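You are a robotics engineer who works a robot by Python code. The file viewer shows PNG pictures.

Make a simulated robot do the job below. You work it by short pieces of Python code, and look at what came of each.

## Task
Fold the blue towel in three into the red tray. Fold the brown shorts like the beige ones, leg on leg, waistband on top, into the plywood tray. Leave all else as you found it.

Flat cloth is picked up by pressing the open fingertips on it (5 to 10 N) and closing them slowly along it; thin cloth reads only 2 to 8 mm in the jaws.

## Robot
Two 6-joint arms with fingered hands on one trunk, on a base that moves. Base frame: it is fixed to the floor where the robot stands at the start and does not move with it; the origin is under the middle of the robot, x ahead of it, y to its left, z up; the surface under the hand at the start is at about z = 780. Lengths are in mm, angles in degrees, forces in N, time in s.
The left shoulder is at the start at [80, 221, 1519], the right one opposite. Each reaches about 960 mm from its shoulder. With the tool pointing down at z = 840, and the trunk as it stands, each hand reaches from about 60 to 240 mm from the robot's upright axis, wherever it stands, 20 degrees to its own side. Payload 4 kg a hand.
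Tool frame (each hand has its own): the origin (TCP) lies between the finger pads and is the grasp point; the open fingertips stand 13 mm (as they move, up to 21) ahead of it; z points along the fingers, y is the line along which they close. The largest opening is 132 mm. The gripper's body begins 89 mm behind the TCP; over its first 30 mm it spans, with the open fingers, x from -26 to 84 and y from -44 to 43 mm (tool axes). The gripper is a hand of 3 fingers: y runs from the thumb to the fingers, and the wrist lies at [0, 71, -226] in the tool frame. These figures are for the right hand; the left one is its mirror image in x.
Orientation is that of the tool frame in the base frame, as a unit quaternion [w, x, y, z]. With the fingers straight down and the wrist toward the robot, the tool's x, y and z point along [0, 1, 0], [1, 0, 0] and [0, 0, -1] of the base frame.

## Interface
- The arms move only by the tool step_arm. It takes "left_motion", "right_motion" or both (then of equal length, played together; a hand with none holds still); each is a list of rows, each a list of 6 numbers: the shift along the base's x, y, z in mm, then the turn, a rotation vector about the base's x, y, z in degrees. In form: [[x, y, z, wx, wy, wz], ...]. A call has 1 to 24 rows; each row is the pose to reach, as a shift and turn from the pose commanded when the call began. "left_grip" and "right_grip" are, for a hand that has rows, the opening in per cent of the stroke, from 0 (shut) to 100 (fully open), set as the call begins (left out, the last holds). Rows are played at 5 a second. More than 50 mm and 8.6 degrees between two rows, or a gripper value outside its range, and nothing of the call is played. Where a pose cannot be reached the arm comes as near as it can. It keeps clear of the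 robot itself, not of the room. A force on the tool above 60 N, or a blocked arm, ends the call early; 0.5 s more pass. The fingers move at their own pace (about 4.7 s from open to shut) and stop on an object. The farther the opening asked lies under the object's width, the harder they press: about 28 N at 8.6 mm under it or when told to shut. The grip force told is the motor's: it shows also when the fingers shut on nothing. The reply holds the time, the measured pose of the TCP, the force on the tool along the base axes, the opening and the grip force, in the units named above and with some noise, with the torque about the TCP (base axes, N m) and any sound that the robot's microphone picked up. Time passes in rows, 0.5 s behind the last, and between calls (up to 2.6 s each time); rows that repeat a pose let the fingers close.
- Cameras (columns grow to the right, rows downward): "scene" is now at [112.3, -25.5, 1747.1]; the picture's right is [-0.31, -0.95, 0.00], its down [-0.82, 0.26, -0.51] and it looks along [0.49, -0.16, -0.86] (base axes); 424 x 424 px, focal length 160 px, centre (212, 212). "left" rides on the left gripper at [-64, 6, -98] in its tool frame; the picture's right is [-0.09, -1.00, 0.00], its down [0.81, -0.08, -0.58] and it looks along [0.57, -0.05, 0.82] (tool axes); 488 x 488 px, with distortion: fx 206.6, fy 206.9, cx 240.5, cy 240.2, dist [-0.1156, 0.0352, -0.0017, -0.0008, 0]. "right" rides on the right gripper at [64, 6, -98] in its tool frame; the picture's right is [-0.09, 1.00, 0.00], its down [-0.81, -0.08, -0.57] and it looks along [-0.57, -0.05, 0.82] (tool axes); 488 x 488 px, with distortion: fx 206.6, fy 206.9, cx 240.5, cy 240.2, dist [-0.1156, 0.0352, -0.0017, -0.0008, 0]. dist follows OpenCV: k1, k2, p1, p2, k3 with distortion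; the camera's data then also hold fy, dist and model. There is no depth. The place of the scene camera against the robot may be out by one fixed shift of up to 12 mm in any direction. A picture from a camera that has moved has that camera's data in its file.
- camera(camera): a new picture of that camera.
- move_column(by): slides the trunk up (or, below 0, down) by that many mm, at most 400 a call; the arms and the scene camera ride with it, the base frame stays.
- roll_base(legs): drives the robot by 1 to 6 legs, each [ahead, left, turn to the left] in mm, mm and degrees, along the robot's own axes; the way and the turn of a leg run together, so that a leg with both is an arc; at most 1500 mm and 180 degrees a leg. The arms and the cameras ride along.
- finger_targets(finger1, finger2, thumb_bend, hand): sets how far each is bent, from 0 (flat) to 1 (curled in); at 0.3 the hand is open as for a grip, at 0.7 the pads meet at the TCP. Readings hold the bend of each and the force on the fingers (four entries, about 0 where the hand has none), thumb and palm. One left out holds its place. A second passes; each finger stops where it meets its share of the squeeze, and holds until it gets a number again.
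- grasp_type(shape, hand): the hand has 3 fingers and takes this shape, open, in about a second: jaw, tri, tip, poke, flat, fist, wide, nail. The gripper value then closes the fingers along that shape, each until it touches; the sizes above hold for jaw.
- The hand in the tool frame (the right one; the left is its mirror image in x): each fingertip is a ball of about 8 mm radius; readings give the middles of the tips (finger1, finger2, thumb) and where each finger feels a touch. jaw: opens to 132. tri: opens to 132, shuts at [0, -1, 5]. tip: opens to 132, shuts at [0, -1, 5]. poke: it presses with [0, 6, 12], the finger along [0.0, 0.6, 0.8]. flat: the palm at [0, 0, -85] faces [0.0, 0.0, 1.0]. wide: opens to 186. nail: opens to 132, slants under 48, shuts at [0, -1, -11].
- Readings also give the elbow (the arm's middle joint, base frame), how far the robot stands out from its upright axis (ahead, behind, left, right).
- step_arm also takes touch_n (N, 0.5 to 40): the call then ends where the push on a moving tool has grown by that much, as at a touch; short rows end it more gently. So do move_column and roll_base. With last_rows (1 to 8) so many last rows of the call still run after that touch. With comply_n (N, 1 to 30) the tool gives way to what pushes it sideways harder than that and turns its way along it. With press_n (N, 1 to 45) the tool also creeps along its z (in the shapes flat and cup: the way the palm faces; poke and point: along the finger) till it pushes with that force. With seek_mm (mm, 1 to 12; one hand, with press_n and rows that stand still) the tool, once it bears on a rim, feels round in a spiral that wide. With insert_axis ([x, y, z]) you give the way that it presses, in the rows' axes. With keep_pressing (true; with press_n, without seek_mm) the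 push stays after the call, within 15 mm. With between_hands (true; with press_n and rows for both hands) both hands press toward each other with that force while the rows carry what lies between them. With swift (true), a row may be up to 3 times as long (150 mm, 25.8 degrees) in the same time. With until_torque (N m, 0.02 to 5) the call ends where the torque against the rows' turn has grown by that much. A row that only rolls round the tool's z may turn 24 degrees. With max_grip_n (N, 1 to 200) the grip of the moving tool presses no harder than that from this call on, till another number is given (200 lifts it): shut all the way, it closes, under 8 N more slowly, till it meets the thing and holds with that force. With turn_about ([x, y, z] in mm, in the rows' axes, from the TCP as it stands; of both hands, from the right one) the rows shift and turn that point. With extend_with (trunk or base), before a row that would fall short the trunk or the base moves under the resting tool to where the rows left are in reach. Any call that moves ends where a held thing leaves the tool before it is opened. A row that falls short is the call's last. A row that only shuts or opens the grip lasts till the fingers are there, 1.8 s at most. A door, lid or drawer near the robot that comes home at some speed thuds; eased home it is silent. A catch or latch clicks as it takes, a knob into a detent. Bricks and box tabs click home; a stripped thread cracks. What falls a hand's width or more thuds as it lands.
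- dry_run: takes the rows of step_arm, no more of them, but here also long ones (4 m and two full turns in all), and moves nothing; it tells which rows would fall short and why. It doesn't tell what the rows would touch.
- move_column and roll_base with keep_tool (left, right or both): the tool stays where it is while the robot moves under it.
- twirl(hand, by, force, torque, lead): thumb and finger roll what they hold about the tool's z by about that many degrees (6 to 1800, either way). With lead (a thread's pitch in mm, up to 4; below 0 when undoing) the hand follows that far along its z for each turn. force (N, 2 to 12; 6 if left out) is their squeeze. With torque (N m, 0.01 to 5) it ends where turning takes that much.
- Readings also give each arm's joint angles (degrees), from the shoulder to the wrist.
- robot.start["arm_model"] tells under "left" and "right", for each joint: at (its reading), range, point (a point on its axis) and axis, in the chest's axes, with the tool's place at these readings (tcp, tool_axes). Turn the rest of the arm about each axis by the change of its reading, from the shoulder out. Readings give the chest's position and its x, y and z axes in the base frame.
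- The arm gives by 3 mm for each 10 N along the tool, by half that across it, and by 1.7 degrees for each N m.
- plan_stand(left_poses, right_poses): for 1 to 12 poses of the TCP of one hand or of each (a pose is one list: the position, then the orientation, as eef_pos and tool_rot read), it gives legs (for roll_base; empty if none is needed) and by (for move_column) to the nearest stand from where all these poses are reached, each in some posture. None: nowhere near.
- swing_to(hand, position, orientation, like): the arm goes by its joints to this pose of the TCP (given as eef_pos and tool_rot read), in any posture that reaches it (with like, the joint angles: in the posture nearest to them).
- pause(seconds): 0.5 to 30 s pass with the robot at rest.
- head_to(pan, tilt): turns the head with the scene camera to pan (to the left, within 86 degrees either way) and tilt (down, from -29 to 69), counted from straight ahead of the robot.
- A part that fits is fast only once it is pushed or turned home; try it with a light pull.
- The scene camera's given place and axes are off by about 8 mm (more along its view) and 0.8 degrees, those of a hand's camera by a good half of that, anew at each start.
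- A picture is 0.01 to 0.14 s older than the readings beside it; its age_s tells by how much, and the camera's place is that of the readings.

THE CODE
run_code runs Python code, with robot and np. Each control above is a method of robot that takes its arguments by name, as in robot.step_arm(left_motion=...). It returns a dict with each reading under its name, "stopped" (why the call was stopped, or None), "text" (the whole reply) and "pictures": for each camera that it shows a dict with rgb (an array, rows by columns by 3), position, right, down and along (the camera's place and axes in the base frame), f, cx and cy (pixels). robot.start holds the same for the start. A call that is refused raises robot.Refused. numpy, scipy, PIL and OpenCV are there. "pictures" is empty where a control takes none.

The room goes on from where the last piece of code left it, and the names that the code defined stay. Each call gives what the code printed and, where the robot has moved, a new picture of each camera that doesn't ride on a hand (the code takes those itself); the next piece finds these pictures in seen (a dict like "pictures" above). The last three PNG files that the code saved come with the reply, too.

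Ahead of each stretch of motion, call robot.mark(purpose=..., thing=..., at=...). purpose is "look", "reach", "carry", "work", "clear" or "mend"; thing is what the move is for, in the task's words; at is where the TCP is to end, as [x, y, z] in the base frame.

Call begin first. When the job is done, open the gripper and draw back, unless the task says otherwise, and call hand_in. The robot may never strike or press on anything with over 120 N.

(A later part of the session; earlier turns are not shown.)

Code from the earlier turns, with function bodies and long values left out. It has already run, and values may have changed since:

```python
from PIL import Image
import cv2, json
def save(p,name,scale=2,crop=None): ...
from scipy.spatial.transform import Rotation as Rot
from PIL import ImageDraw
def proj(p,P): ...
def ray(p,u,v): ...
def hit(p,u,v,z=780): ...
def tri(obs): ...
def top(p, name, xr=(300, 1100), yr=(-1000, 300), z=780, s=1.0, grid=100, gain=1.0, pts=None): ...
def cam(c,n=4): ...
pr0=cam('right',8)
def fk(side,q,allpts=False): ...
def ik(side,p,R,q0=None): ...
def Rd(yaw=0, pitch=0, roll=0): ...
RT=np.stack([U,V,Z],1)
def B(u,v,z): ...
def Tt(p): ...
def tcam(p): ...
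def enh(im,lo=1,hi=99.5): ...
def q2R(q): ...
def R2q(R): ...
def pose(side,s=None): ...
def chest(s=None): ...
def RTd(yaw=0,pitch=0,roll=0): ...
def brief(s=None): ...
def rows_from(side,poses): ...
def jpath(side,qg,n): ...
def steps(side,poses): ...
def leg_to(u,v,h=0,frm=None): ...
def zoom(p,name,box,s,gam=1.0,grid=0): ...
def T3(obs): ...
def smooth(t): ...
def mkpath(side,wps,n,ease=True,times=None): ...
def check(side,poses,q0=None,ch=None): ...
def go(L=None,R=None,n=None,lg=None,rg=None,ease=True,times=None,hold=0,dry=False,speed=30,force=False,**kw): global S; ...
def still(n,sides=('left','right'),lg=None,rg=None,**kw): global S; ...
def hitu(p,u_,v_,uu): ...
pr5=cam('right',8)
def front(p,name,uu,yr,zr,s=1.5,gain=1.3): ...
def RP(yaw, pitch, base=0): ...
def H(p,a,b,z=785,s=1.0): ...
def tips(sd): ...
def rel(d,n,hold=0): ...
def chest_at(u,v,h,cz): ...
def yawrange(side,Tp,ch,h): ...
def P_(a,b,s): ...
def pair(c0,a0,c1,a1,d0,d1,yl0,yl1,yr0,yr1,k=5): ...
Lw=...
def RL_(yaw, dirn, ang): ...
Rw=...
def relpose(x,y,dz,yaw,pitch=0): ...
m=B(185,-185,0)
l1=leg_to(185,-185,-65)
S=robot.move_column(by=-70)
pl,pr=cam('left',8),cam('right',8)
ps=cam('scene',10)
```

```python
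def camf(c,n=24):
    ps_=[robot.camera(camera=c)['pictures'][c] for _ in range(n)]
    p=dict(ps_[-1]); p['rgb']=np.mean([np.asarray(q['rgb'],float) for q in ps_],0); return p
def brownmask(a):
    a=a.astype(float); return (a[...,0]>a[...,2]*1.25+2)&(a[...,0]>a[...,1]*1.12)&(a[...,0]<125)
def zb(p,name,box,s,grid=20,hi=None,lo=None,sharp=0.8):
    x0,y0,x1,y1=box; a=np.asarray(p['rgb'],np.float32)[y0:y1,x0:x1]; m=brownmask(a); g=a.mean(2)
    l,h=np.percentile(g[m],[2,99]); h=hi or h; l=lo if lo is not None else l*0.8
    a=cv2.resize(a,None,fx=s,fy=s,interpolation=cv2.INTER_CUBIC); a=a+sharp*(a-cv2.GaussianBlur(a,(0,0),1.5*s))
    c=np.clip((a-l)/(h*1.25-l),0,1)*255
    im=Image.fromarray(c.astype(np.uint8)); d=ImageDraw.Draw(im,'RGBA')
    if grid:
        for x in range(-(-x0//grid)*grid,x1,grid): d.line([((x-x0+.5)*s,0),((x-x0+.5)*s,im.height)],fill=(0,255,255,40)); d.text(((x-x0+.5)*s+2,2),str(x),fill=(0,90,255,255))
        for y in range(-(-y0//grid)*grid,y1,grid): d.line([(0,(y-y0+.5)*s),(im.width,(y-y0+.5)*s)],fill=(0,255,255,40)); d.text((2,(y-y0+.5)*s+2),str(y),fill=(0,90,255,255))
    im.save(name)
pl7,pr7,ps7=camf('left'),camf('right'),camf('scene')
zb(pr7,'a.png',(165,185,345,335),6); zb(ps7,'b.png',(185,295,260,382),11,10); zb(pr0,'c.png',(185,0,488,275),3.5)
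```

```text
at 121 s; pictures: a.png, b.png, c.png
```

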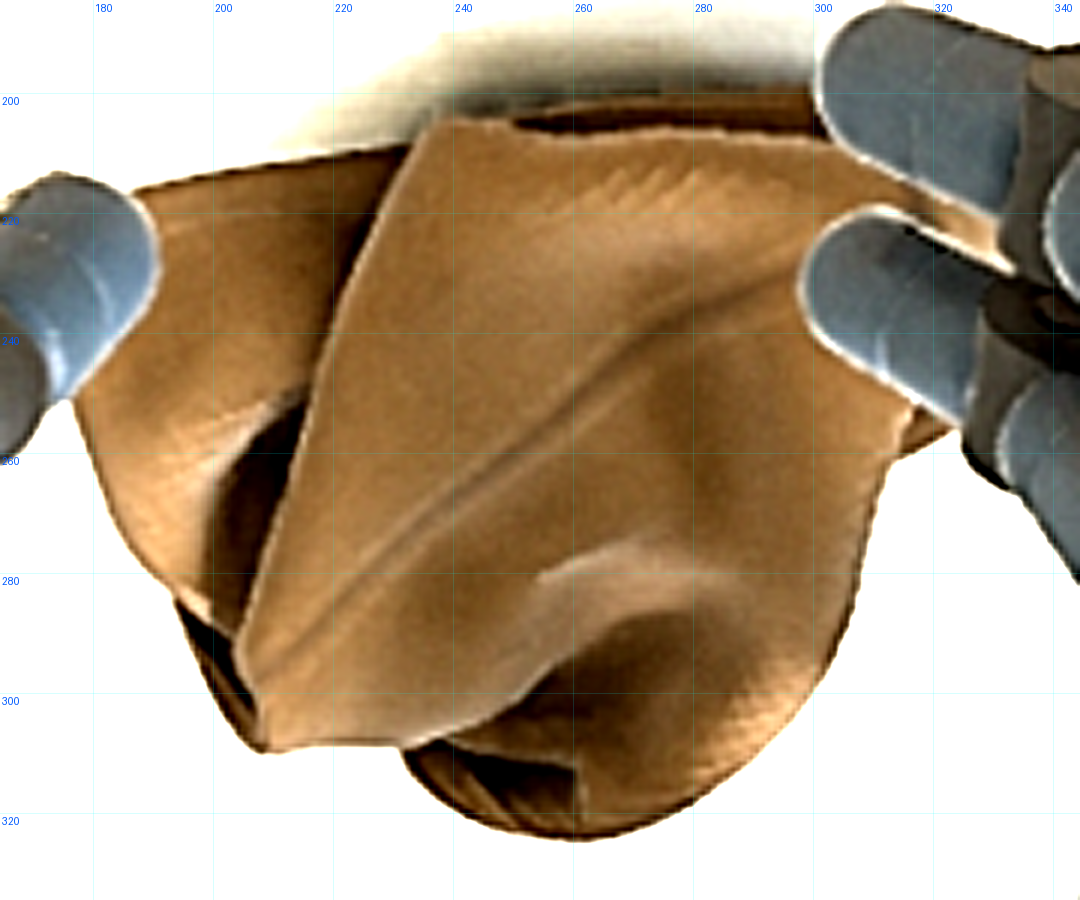

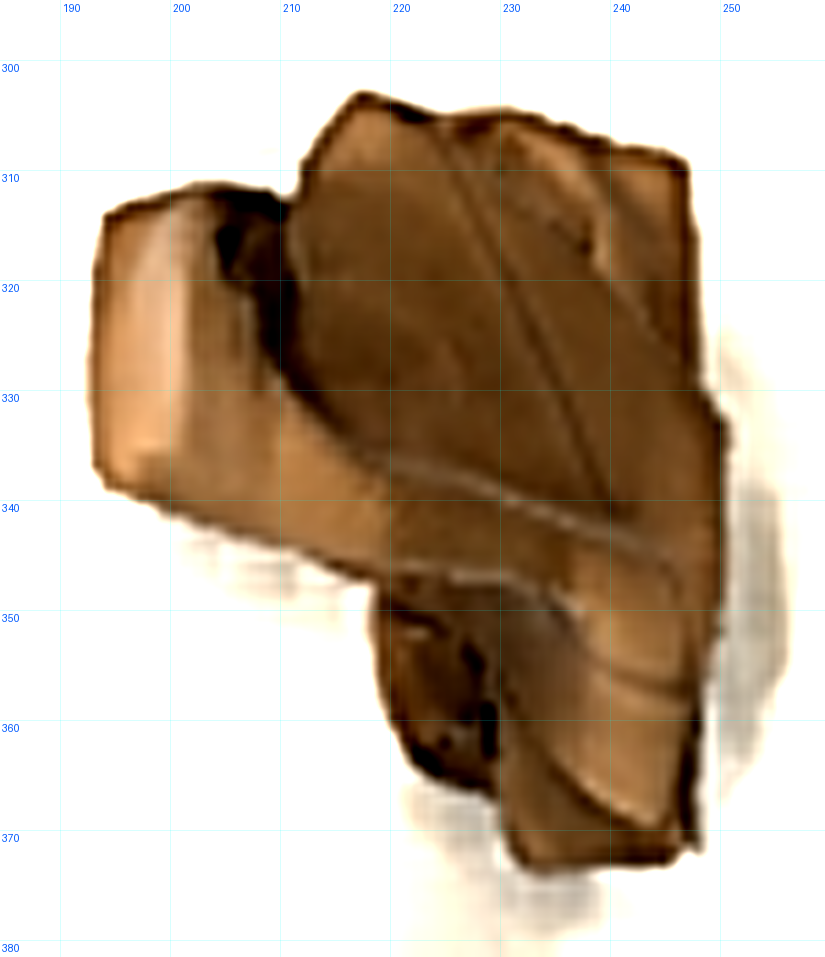

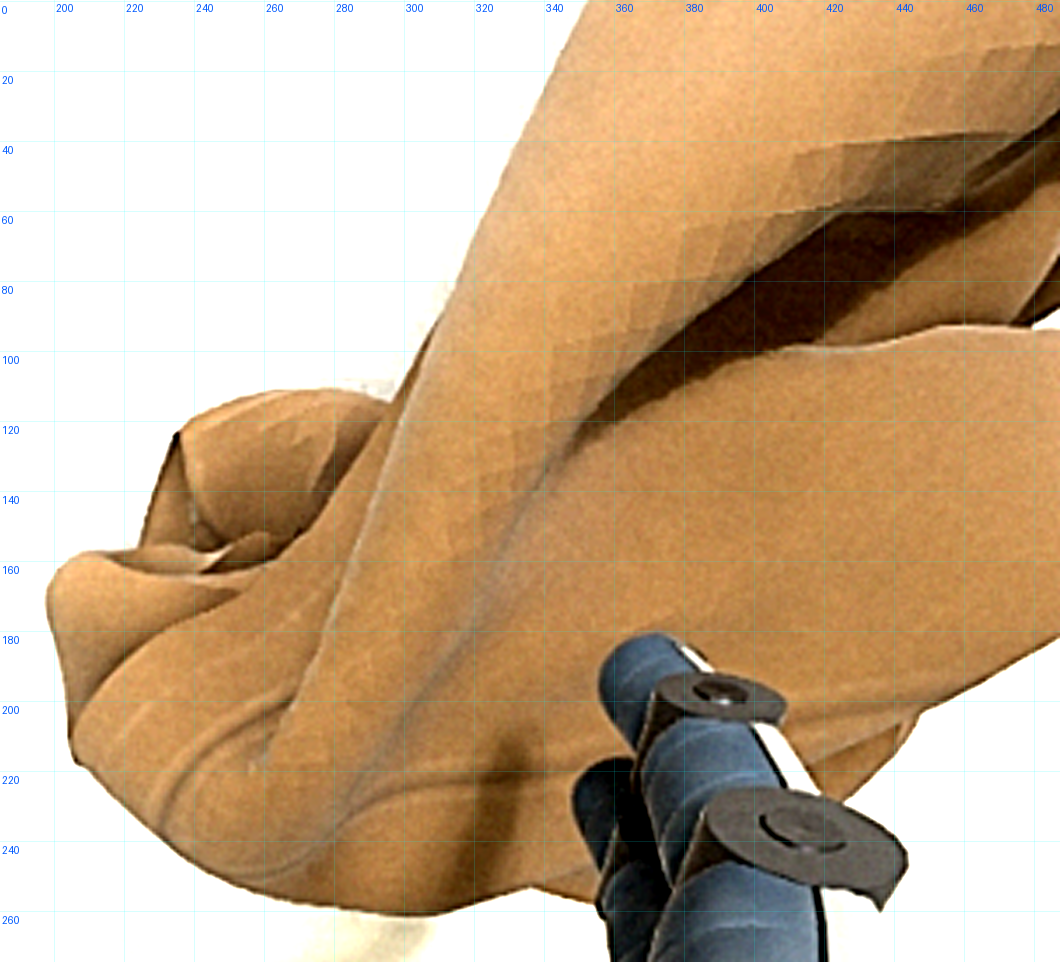

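```python
enh(top(tcam(ps7),None,xr=(880,1280),yr=(-950,-500),s=2.2,z=790,grid=50),2,97).save('a.png')
zb(pl7,'b.png',(130,205,305,340),6)
zb(pr5,'c.png',(200,0,330,90),7)
```

```text
at 121 s; pictures: a.png, b.png, c.png
```

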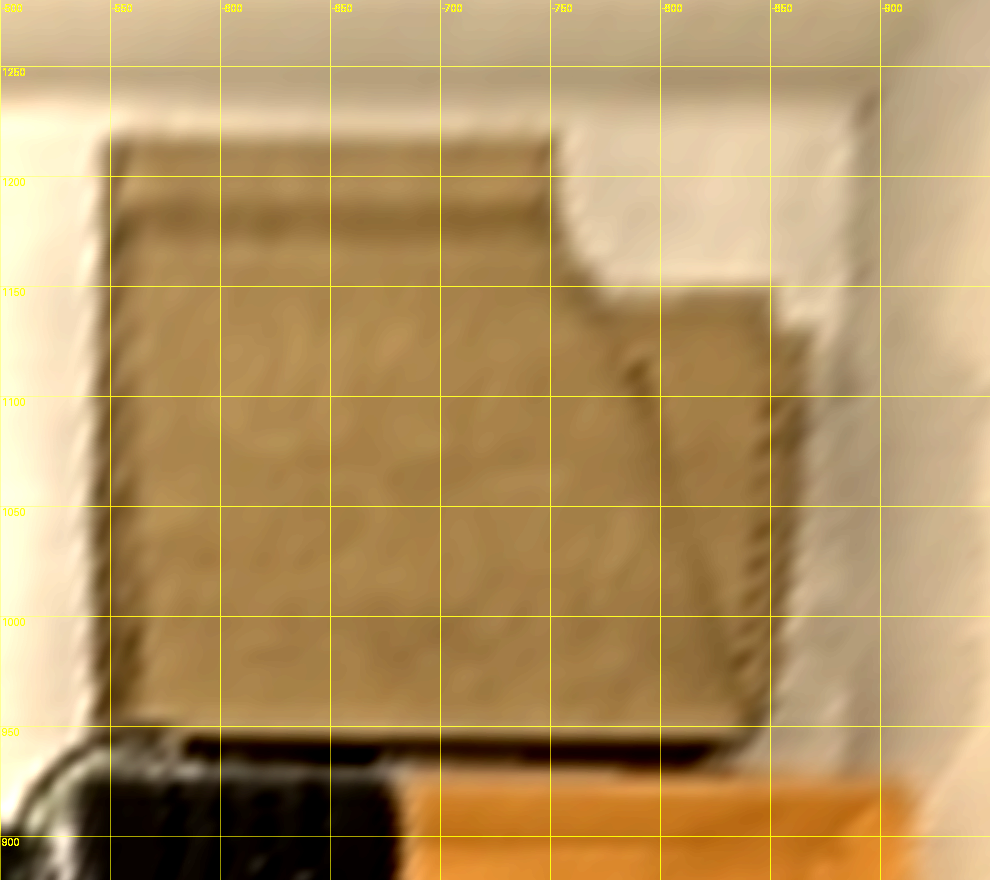

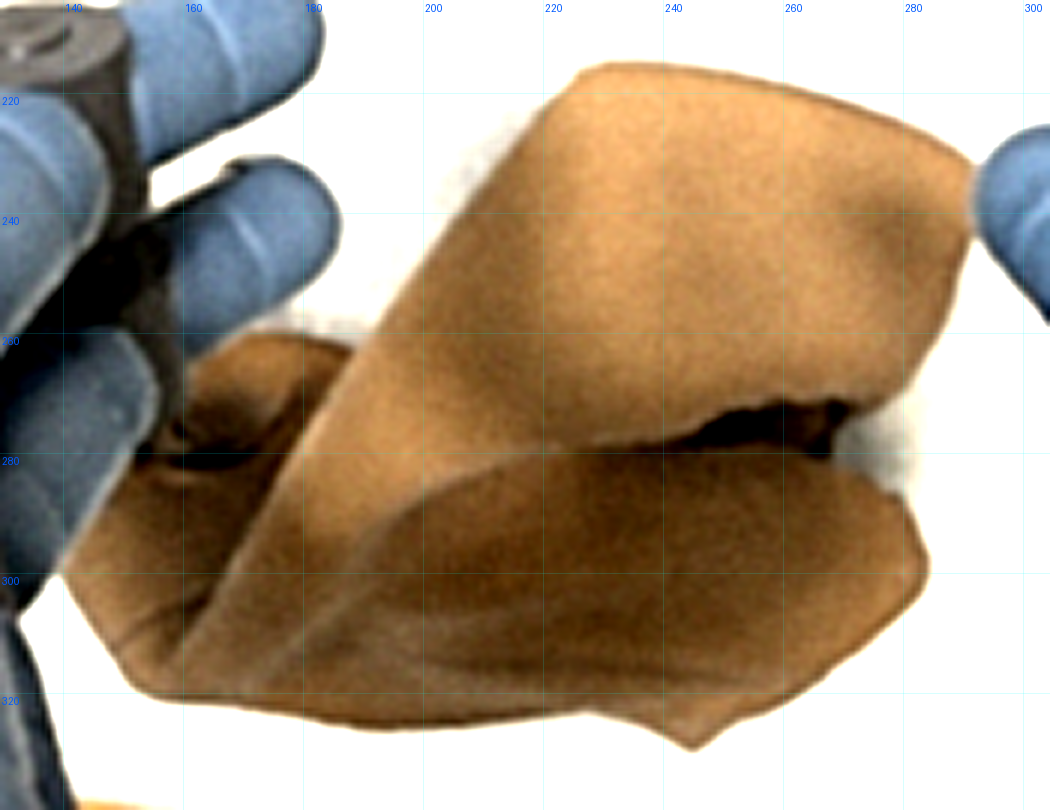

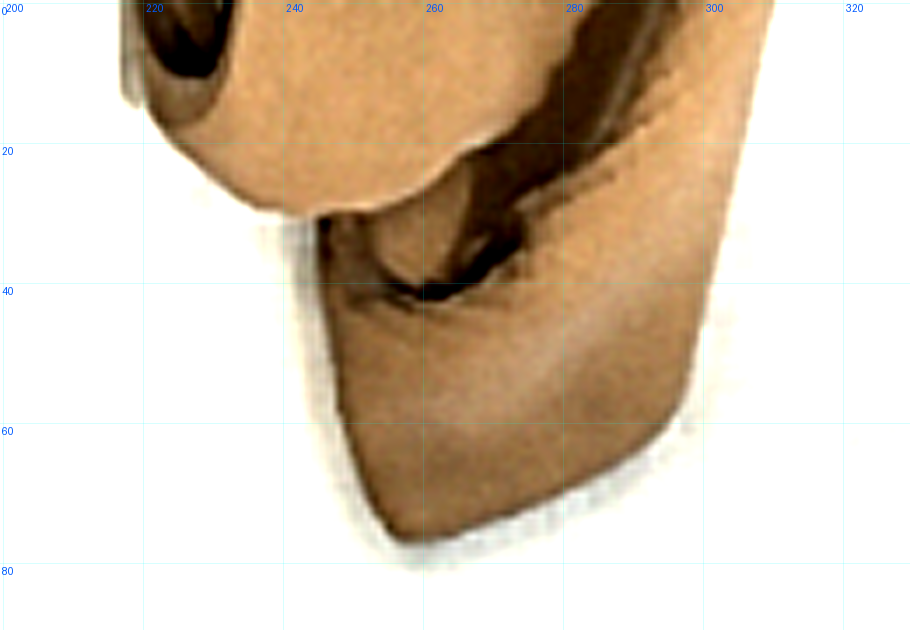

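```python
def sc(p):
    q=dict(p); h=np.radians(S['robot x, y, heading'][2]); q['position']=p['position']+np.array([2*np.cos(h)-16*np.sin(h),2*np.sin(h)+16*np.cos(h),0]); return q
def topb(p,name,xr,yr,z=786,s=2,grid=50,pts=None,lo=None,hi=None):
    q=tcam(p); a=np.asarray(p['rgb'],np.float32); m=brownmask(a)
    xs=np.arange(xr[1],xr[0],-1/s); ys=np.arange(yr[1],yr[0],-1/s); X,Y=np.meshgrid(xs,ys,indexing='ij')
    uv=np.nan_to_num(proj(q,np.stack([X,Y,np.full_like(X,z)],-1)),nan=-100).astype(np.float32)
    im=cv2.remap(a,uv[...,0],uv[...,1],cv2.INTER_CUBIC); m=brownmask(im)
    l,h=np.percentile(im.mean(2)[m],[2,97]); l=l*0.6 if lo is None else lo; h=hi or h*1.45
    im=np.clip((im-l)/(h-l),0,1)*255; im[im.min(2)>250]=215
    im=Image.fromarray(im.astype(np.uint8)); d=ImageDraw.Draw(im,'RGBA')
    for x in range(int(np.ceil(xr[0]/grid)*grid),int(xr[1])+1,grid):
        d.line([(0,(xr[1]-x)*s),(im.width,(xr[1]-x)*s)],fill=(0,120,255,50)); d.text((2,(xr[1]-x)*s),str(x),fill=(0,60,255,255))
    for y in range(int(np.ceil(yr[0]/grid)*grid),int(yr[1])+1,grid):
        d.line([((yr[1]-y)*s,0),((yr[1]-y)*s,im.height)],fill=(0,120,255,50)); d.text(((yr[1]-y)*s+2,2),str(y),fill=(0,60,255,255))
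    if pts is not None:
        for p_ in pts:
            cx,cy=(yr[1]-p_[1])*s,(xr[1]-p_[0])*s; d.ellipse([cx-3,cy-3,cx+3,cy+3],outline=(255,0,0,255))
    im.save(name)
topb(sc(ps7),'a.png',(530,930),(-420,0),s=2.3); topb(pr7,'b.png',(530,930),(-420,0),s=2.3)
print(H(sc(ps7),247,309,786),T3([(pr7,236,204),(pl7,245,329)]),T3([(pr7,236,204),(sc(ps7),250.5,333)]))
```

```text
[ 849. -349.  786.] (array([ 787.2, -326.9,  789.5]), array([35.5, 24.1])) (array([ 733.7, -343.3,  789. ]), array([0.4, 0.1]))
at 121 s; pictures: a.png, b.png
```

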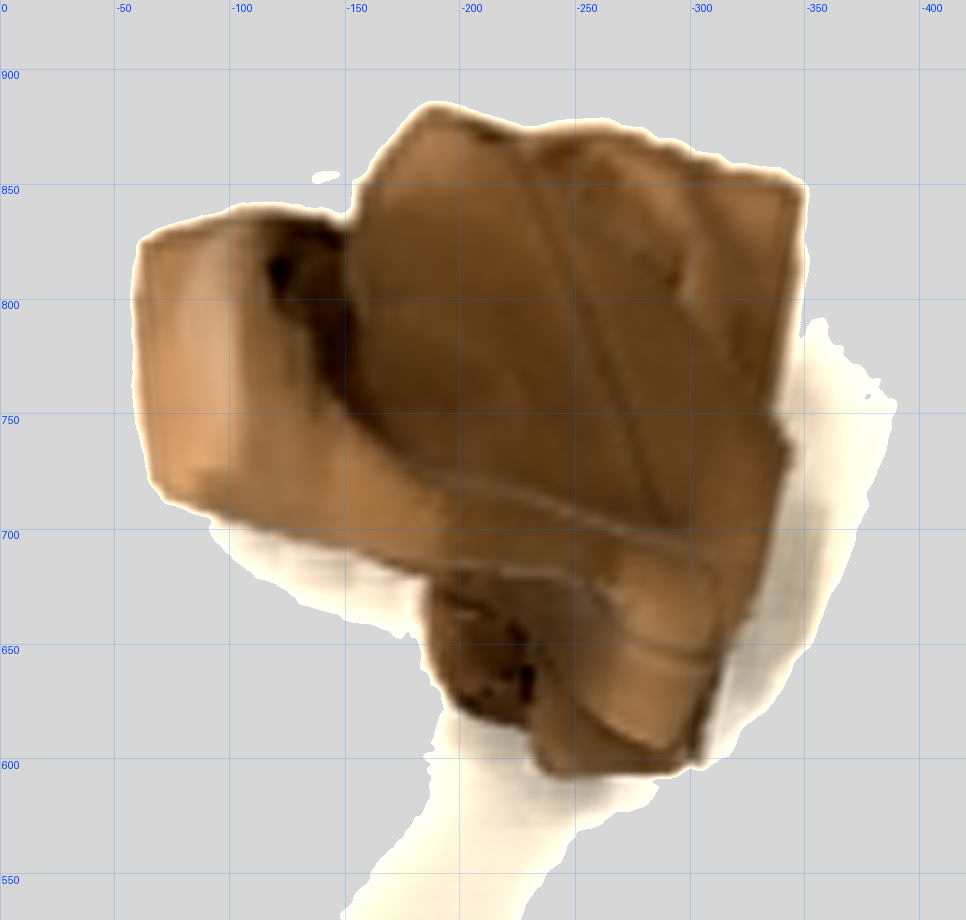

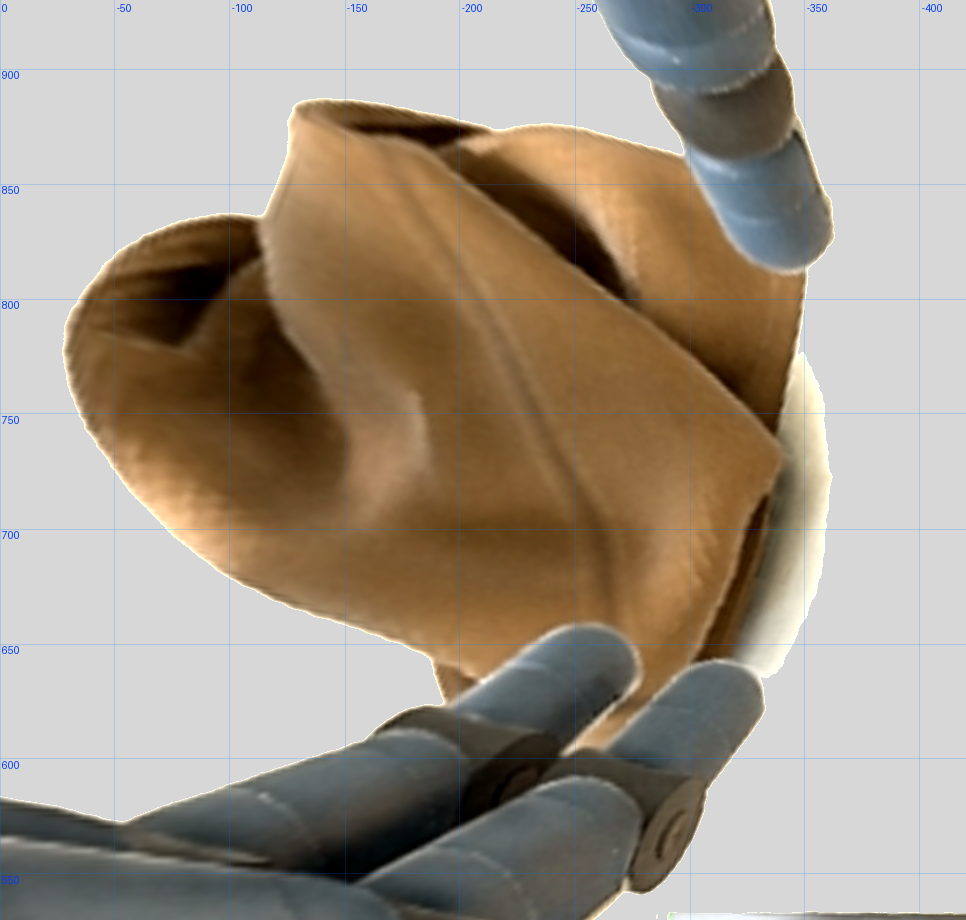

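```python
robot.mark(purpose='reach',thing='brown shorts',at=list(B(836,-324,800)))
go(R=[((820,-335,880),RTd(158,2)),((836,-325,835),RTd(155,3)),((836,-324,812),RTd(155,3))],rg=37,n=9)
pr=camf('right',8); topb(pr,'a.png',(740,920),(-400,-220),s=4,grid=20,pts=tips('right')); save(np.clip(pr['rgb']*1.5,0,255),'b.png',2)
```

```text
t 123.2 stopped None base(T) [ 216. -168.] head 0.0 chest z 1406.6
  left T [707.4  18.  965.4] yaw -165.6 z [-0.    0.01 -1.  ] F [ 0.7 -0.4  0. ] gap 64.7 grip 0.1 ff [0.0, 0.0, 0.0, 0.0, 0.1, 0.0] q [  -8    0    0  124  -15  -86 -161]
  right T [ 835.3 -323.2  812.3] yaw 155.1 z [-0.05  0.02 -1.  ] F [-0.5 -0.   0.5] gap 49.1 grip 0.1 ff [0.1, 0.0, 0.0, 0.0, 0.0, 0.1] q [ -11   18    0   75  -23  -64 -140]
   ["right joints allow a turn about the tool's z of: [120.0, -20.0]"]
at 123 s; pictures: scene, a.png, b.png
```

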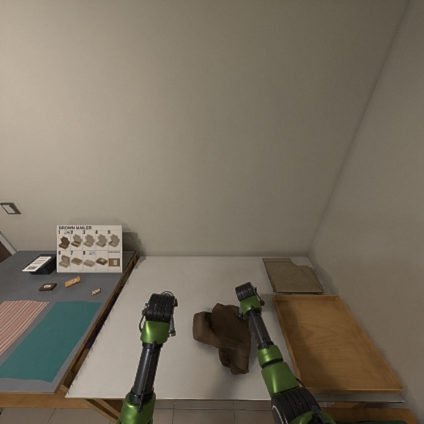

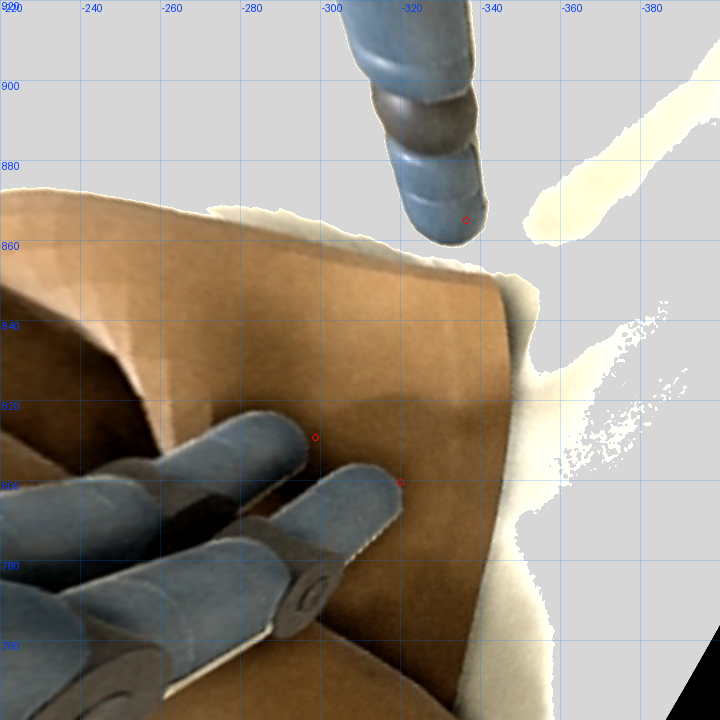

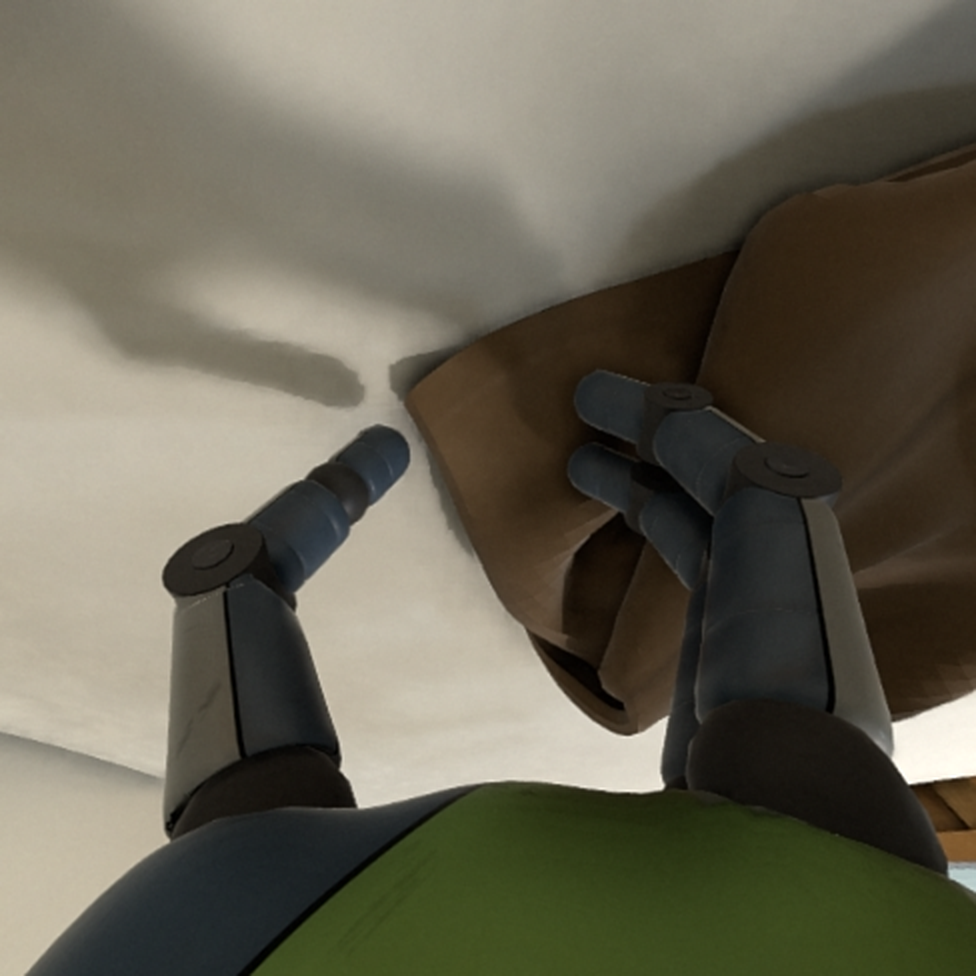

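```python
def pinch(sides,down=12,move=None,press=6,shift=None):
    """press the open tips down, then shut with the fingers standing still"""
    global S
    a={}; 
    for sd in sides:
        sh=np.array((shift or {}).get(sd,(0,0)),float); dz=down[sd] if isinstance(down,dict) else down
        a[sd+'_motion']=rel((sh[0],sh[1],-dz),3,2)
    S=robot.step_arm(press_n=press,**a); brief()
    a={}; n=int(max(S[sd+'_finger_gap'] for sd in sides)/5.6)+1
    for sd in sides:
        y=Tt(pose(sd)[1][:,1]); y[2]=0; y/=np.linalg.norm(y)
        m=(move or {}).get(sd,1.0)
        a[sd+'_motion']=rel(y*m*(S[sd+'_finger_gap']-3)/2,n,2); a[sd+'_grip']=0
    S=robot.step_arm(press_n=press,**a); brief()
robot.mark(purpose='work',thing='brown shorts',at=list(B(816,-314,797)))
pinch(['right'],down=13)
pr=camf('right',4); save(np.clip(pr['rgb']*1.5,0,255),'b.png',2)
```

```text
t 124.7 stopped None base(T) [ 216. -168.] head 0.0 chest z 1406.6
  left T [707.4  18.1 965.3] yaw -165.6 z [-0.    0.01 -1.  ] F [ 0.1 -0.2  0.2] gap 64.7 grip 0.1 ff [0.0, 0.0, 0.0, 0.1, 0.1, 0.1] q [  -8    0    0  124  -15  -86 -161]
  right T [ 834.9 -323.6  796.6] yaw 155.1 z [-0.05  0.02 -1.  ] F [0.3 0.4 1.9] gap 48.8 grip 0.0 ff [0.1, 0.1, 0.0, 0.0, 0.1, 0.0] q [ -11   18    0   72  -23  -61 -138]
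   ["right joints allow a turn about the tool's z of: [100.0, -20.0]"]
t 127.6 stopped None base(T) [ 216. -168.] head 0.0 chest z 1406.5
  left T [707.7  18.  965.3] yaw -165.6 z [-0.    0.01 -1.  ] F [ 0.2 -0.5  0.4] gap 64.7 grip 0.1 ff [0.0, 0.0, 0.1, 0.1, 0.0, 0.1] q [  -8    0    0  124  -15  -86 -161]
  right T [ 814.5 -313.8  796.4] yaw 155.1 z [-0.05  0.02 -1.  ] F [-0.7 -0.   4. ] gap 0.4 grip 28.1 ff [0.0, 0.0, 0.1, 0.1, 0.0, 0.0] q [ -12   15    0   77  -24  -63 -137]
   ["right joints allow a turn about the tool's z of: [320.0, -20.0]"]
at 128 s; pictures: scene, b.png
```

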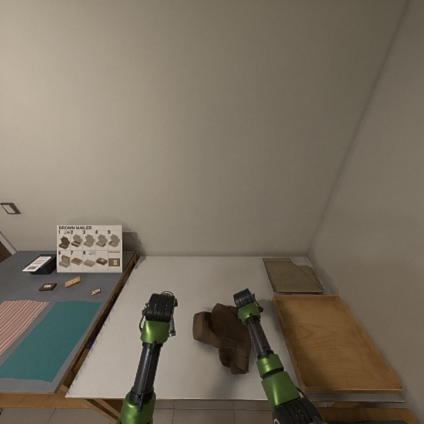

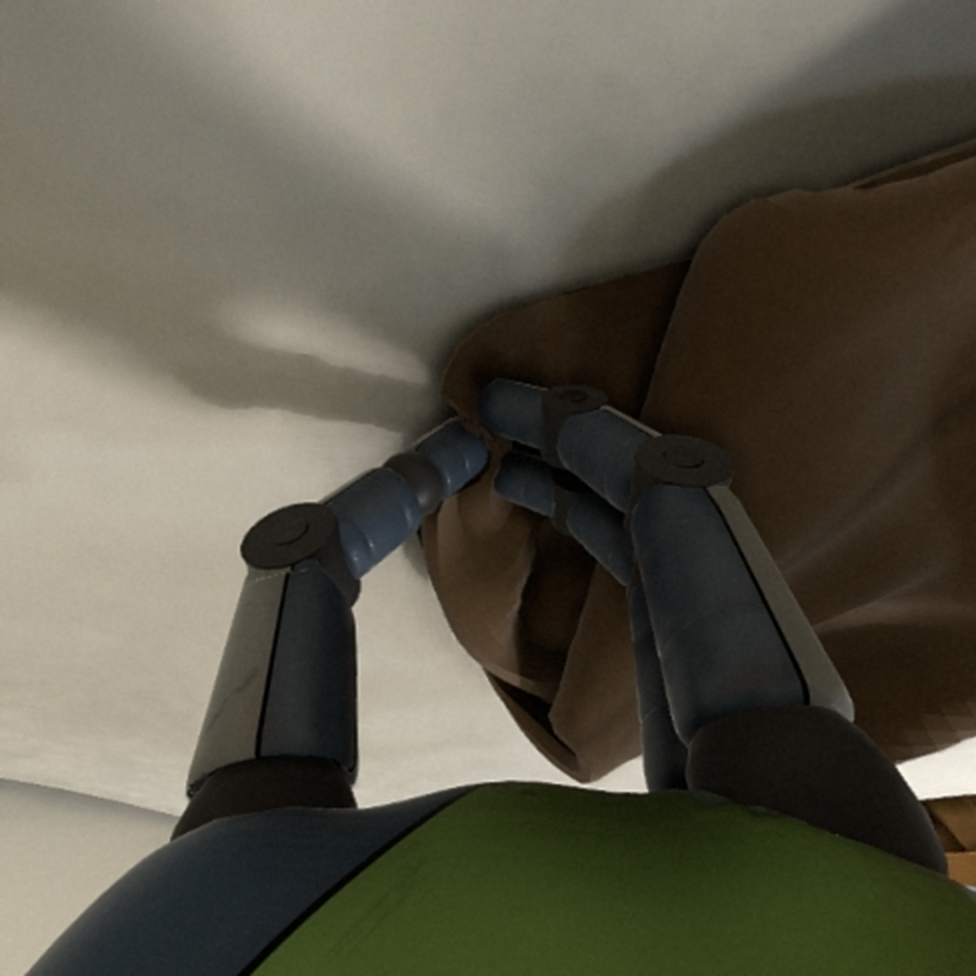

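```python
robot.mark(purpose='work',thing='brown shorts',at=list(B(900,-230,1400)))
go(R=[((815,-305,880),None),((840,-260,1080),RTd(160)),((900,-230,1235),RTd(160))],n=16)
S=robot.move_column(by=165); brief()
pl,pr,ps=camf('left',8),camf('right',8),camf('scene',12)
zb(ps,'a.png',(170,205,290,345),7.5,10); save(np.clip(pl['rgb']*1.7,0,255),'b.png',2); save(np.clip(pr['rgb']*1.6,0,255),'c.png',2)
```

```text
t 131.3 stopped None base(T) [ 216. -168.] head 0.0 chest z 1406.5
  left T [707.6  18.4 965.1] yaw -165.6 z [-0.    0.01 -1.  ] F [ 0.1 -0.2 -0.1] gap 64.7 grip 0.0 ff [0.0, 0.0, 0.0, 0.0, 0.1, 0.1] q [  -8    0    0  124  -15  -87 -161]
  right T [ 900.3 -229.7 1234. ] yaw 159.9 z [ 0. -0. -1.] F [-0.5 -0.1 -2.2] gap 0.0 grip 28.3 ff [0.1, 0.0, 0.1, 0.1, 0.1, 0.0] q [ -19   54    0   88  -25 -107 -156]
   ["right joints allow a turn about the tool's z of: [30.0, -20.0]"]
t 134.1 stopped None base(T) [ 216. -168.] head 0.0 chest z 1571.2
  left T [ 708.1   19.  1129.4] yaw -165.6 z [-0.    0.01 -1.  ] F [ 0.3 -0.3 -0.2] gap 64.7 grip 0.1 ff [0.0, 0.0, 0.1, 0.1, 0.1, 0.1] q [  -8    0    0  124  -15  -86 -161]
  right T [ 901.1 -229.5 1397.9] yaw 159.9 z [ 0. -0. -1.] F [-0.9  0.7 -2.3] gap 0.0 grip 28.1 ff [0.0, 0.1, 0.0, 0.0, 0.1, 0.0] q [ -19   54    0   88  -25 -107 -156]
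at 136 s; pictures: scene, a.png, b.png, c.png
```

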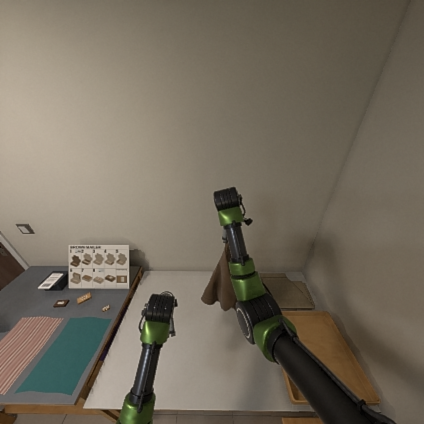

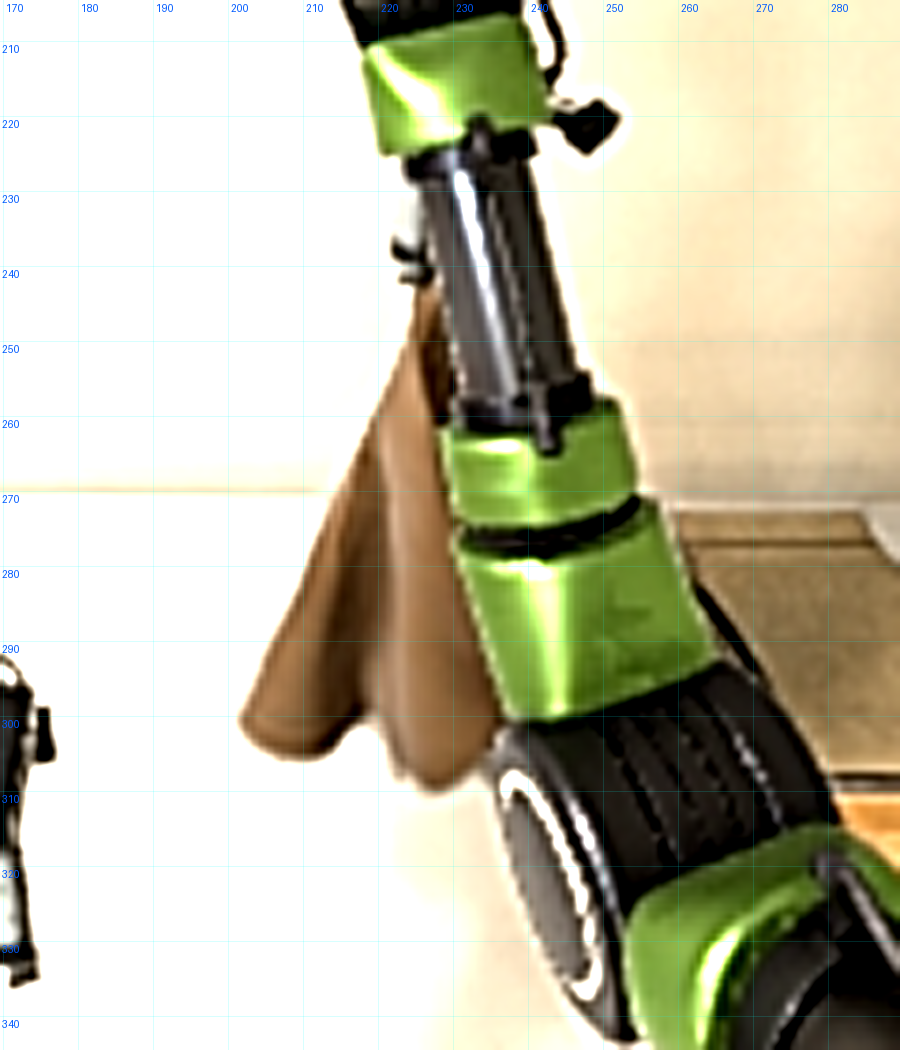

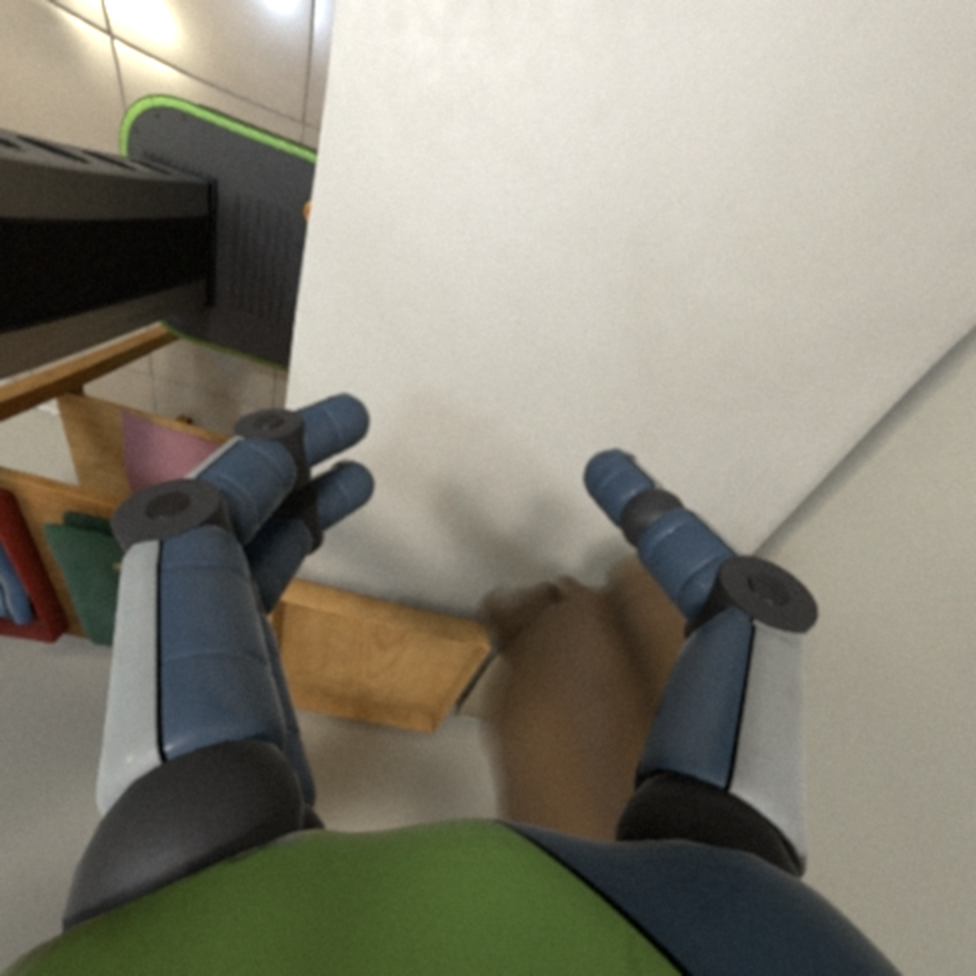

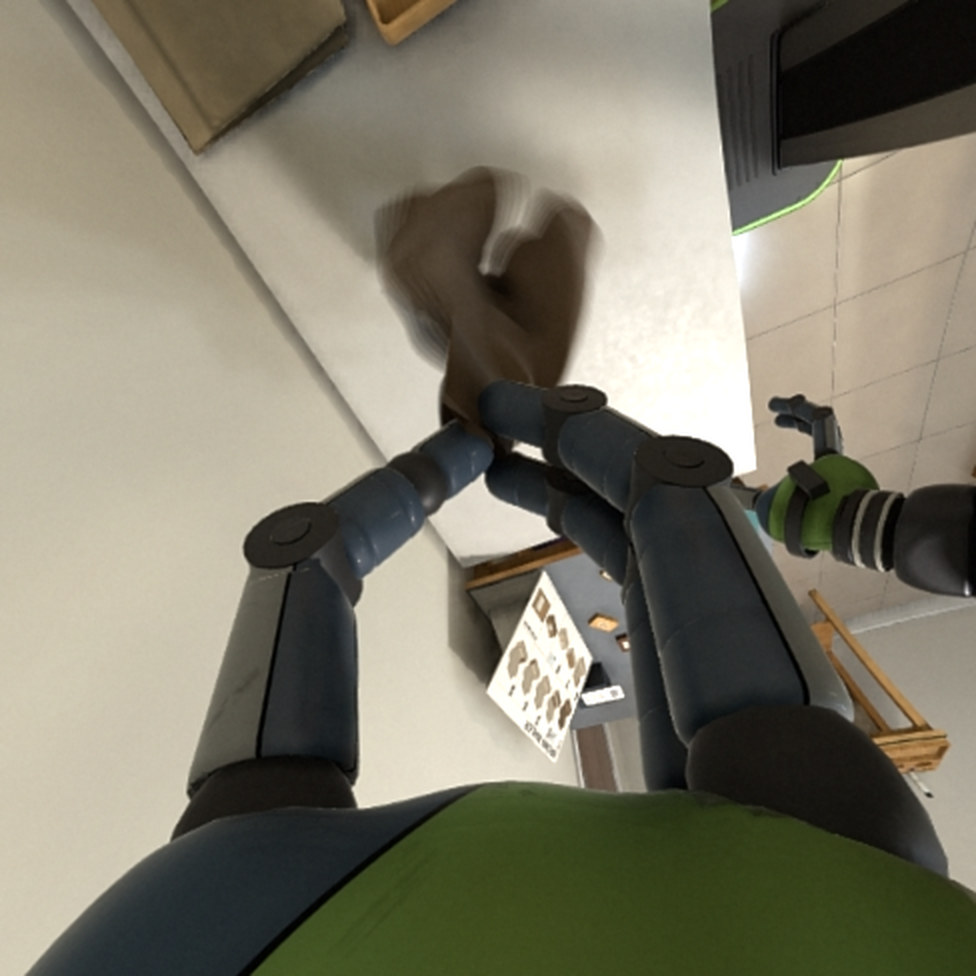

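```python
pl,pr,ps=camf('left',3),camf('right',2),camf('scene',3)
zb(ps,'a.png',(185,230,265,325),10,10); zb(pl,'b.png',(210,250,390,430),5.5); zb(pr,'c.png',(160,50,330,240),5.5)
```

```text
at 139 s; pictures: a.png, b.png, c.png
```

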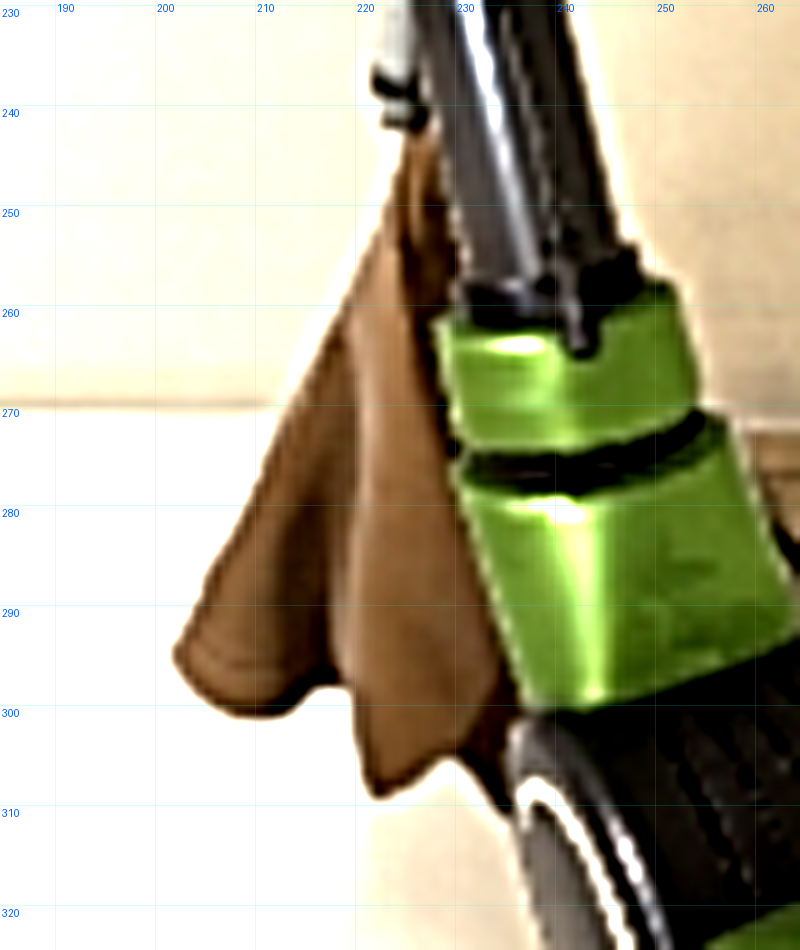

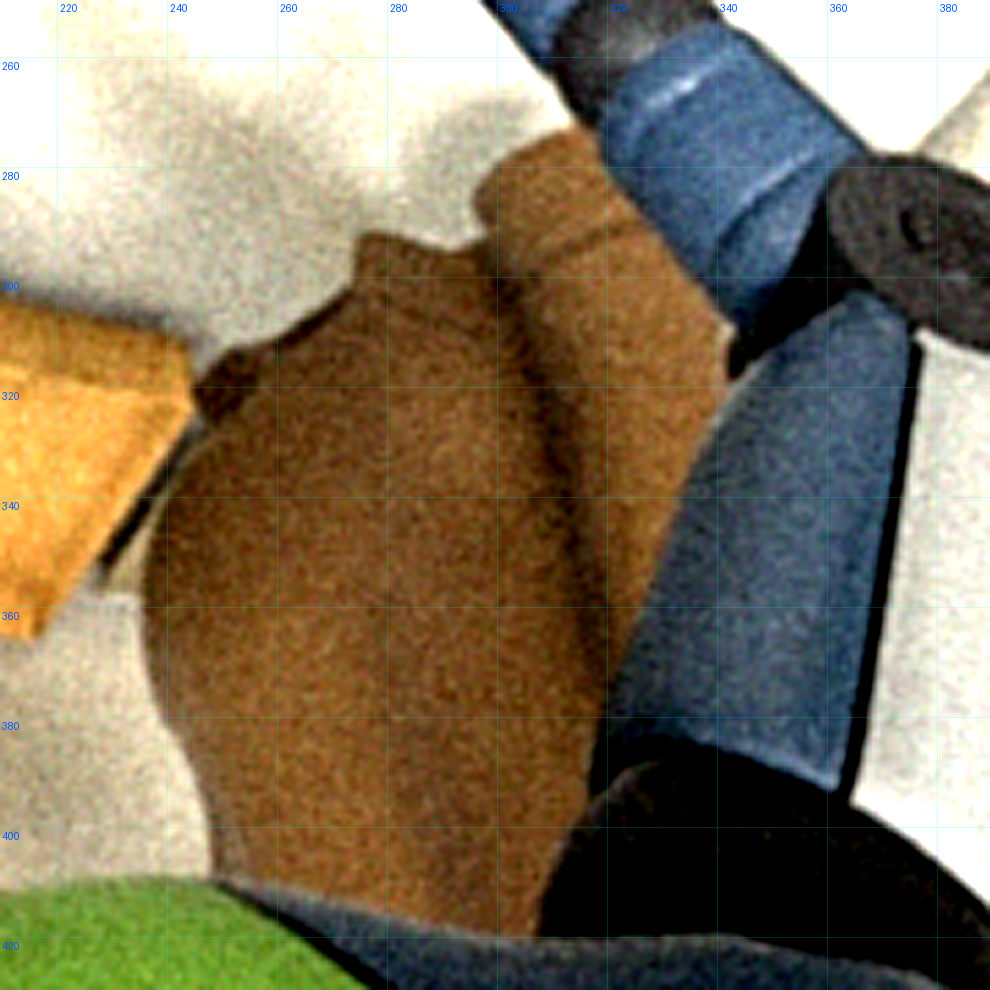

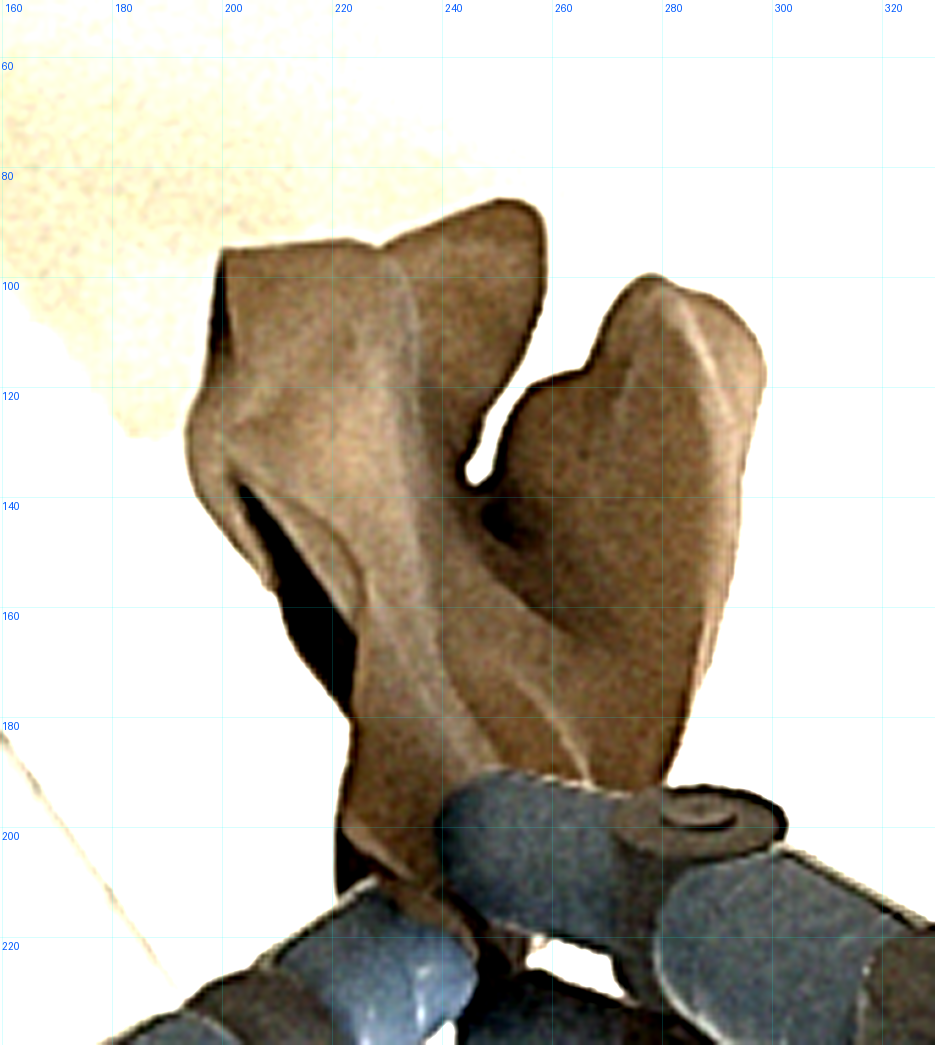

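```python
a1=robot.camera(camera='right'); a2=robot.camera(camera='right'); print(a1['text'],a1['taken'],a2['taken'])
d=np.abs(a1['pictures']['right']['rgb'].astype(float)-a2['pictures']['right']['rgb']).mean(2)[70:200,180:310]; print(d.mean(),(d>30).sum())
pl,pr,ps=camf('left',6),camf('right',2),camf('scene',3)
zb(ps,'a.png',(185,230,265,325),10,10); zb(pl,'b.png',(210,250,390,430),5.5); zb(pr,'c.png',(160,50,330,240),5.5)
```

```text
taken  
3.280157790927022 72
at 142 s; pictures: a.png, b.png, c.png
```

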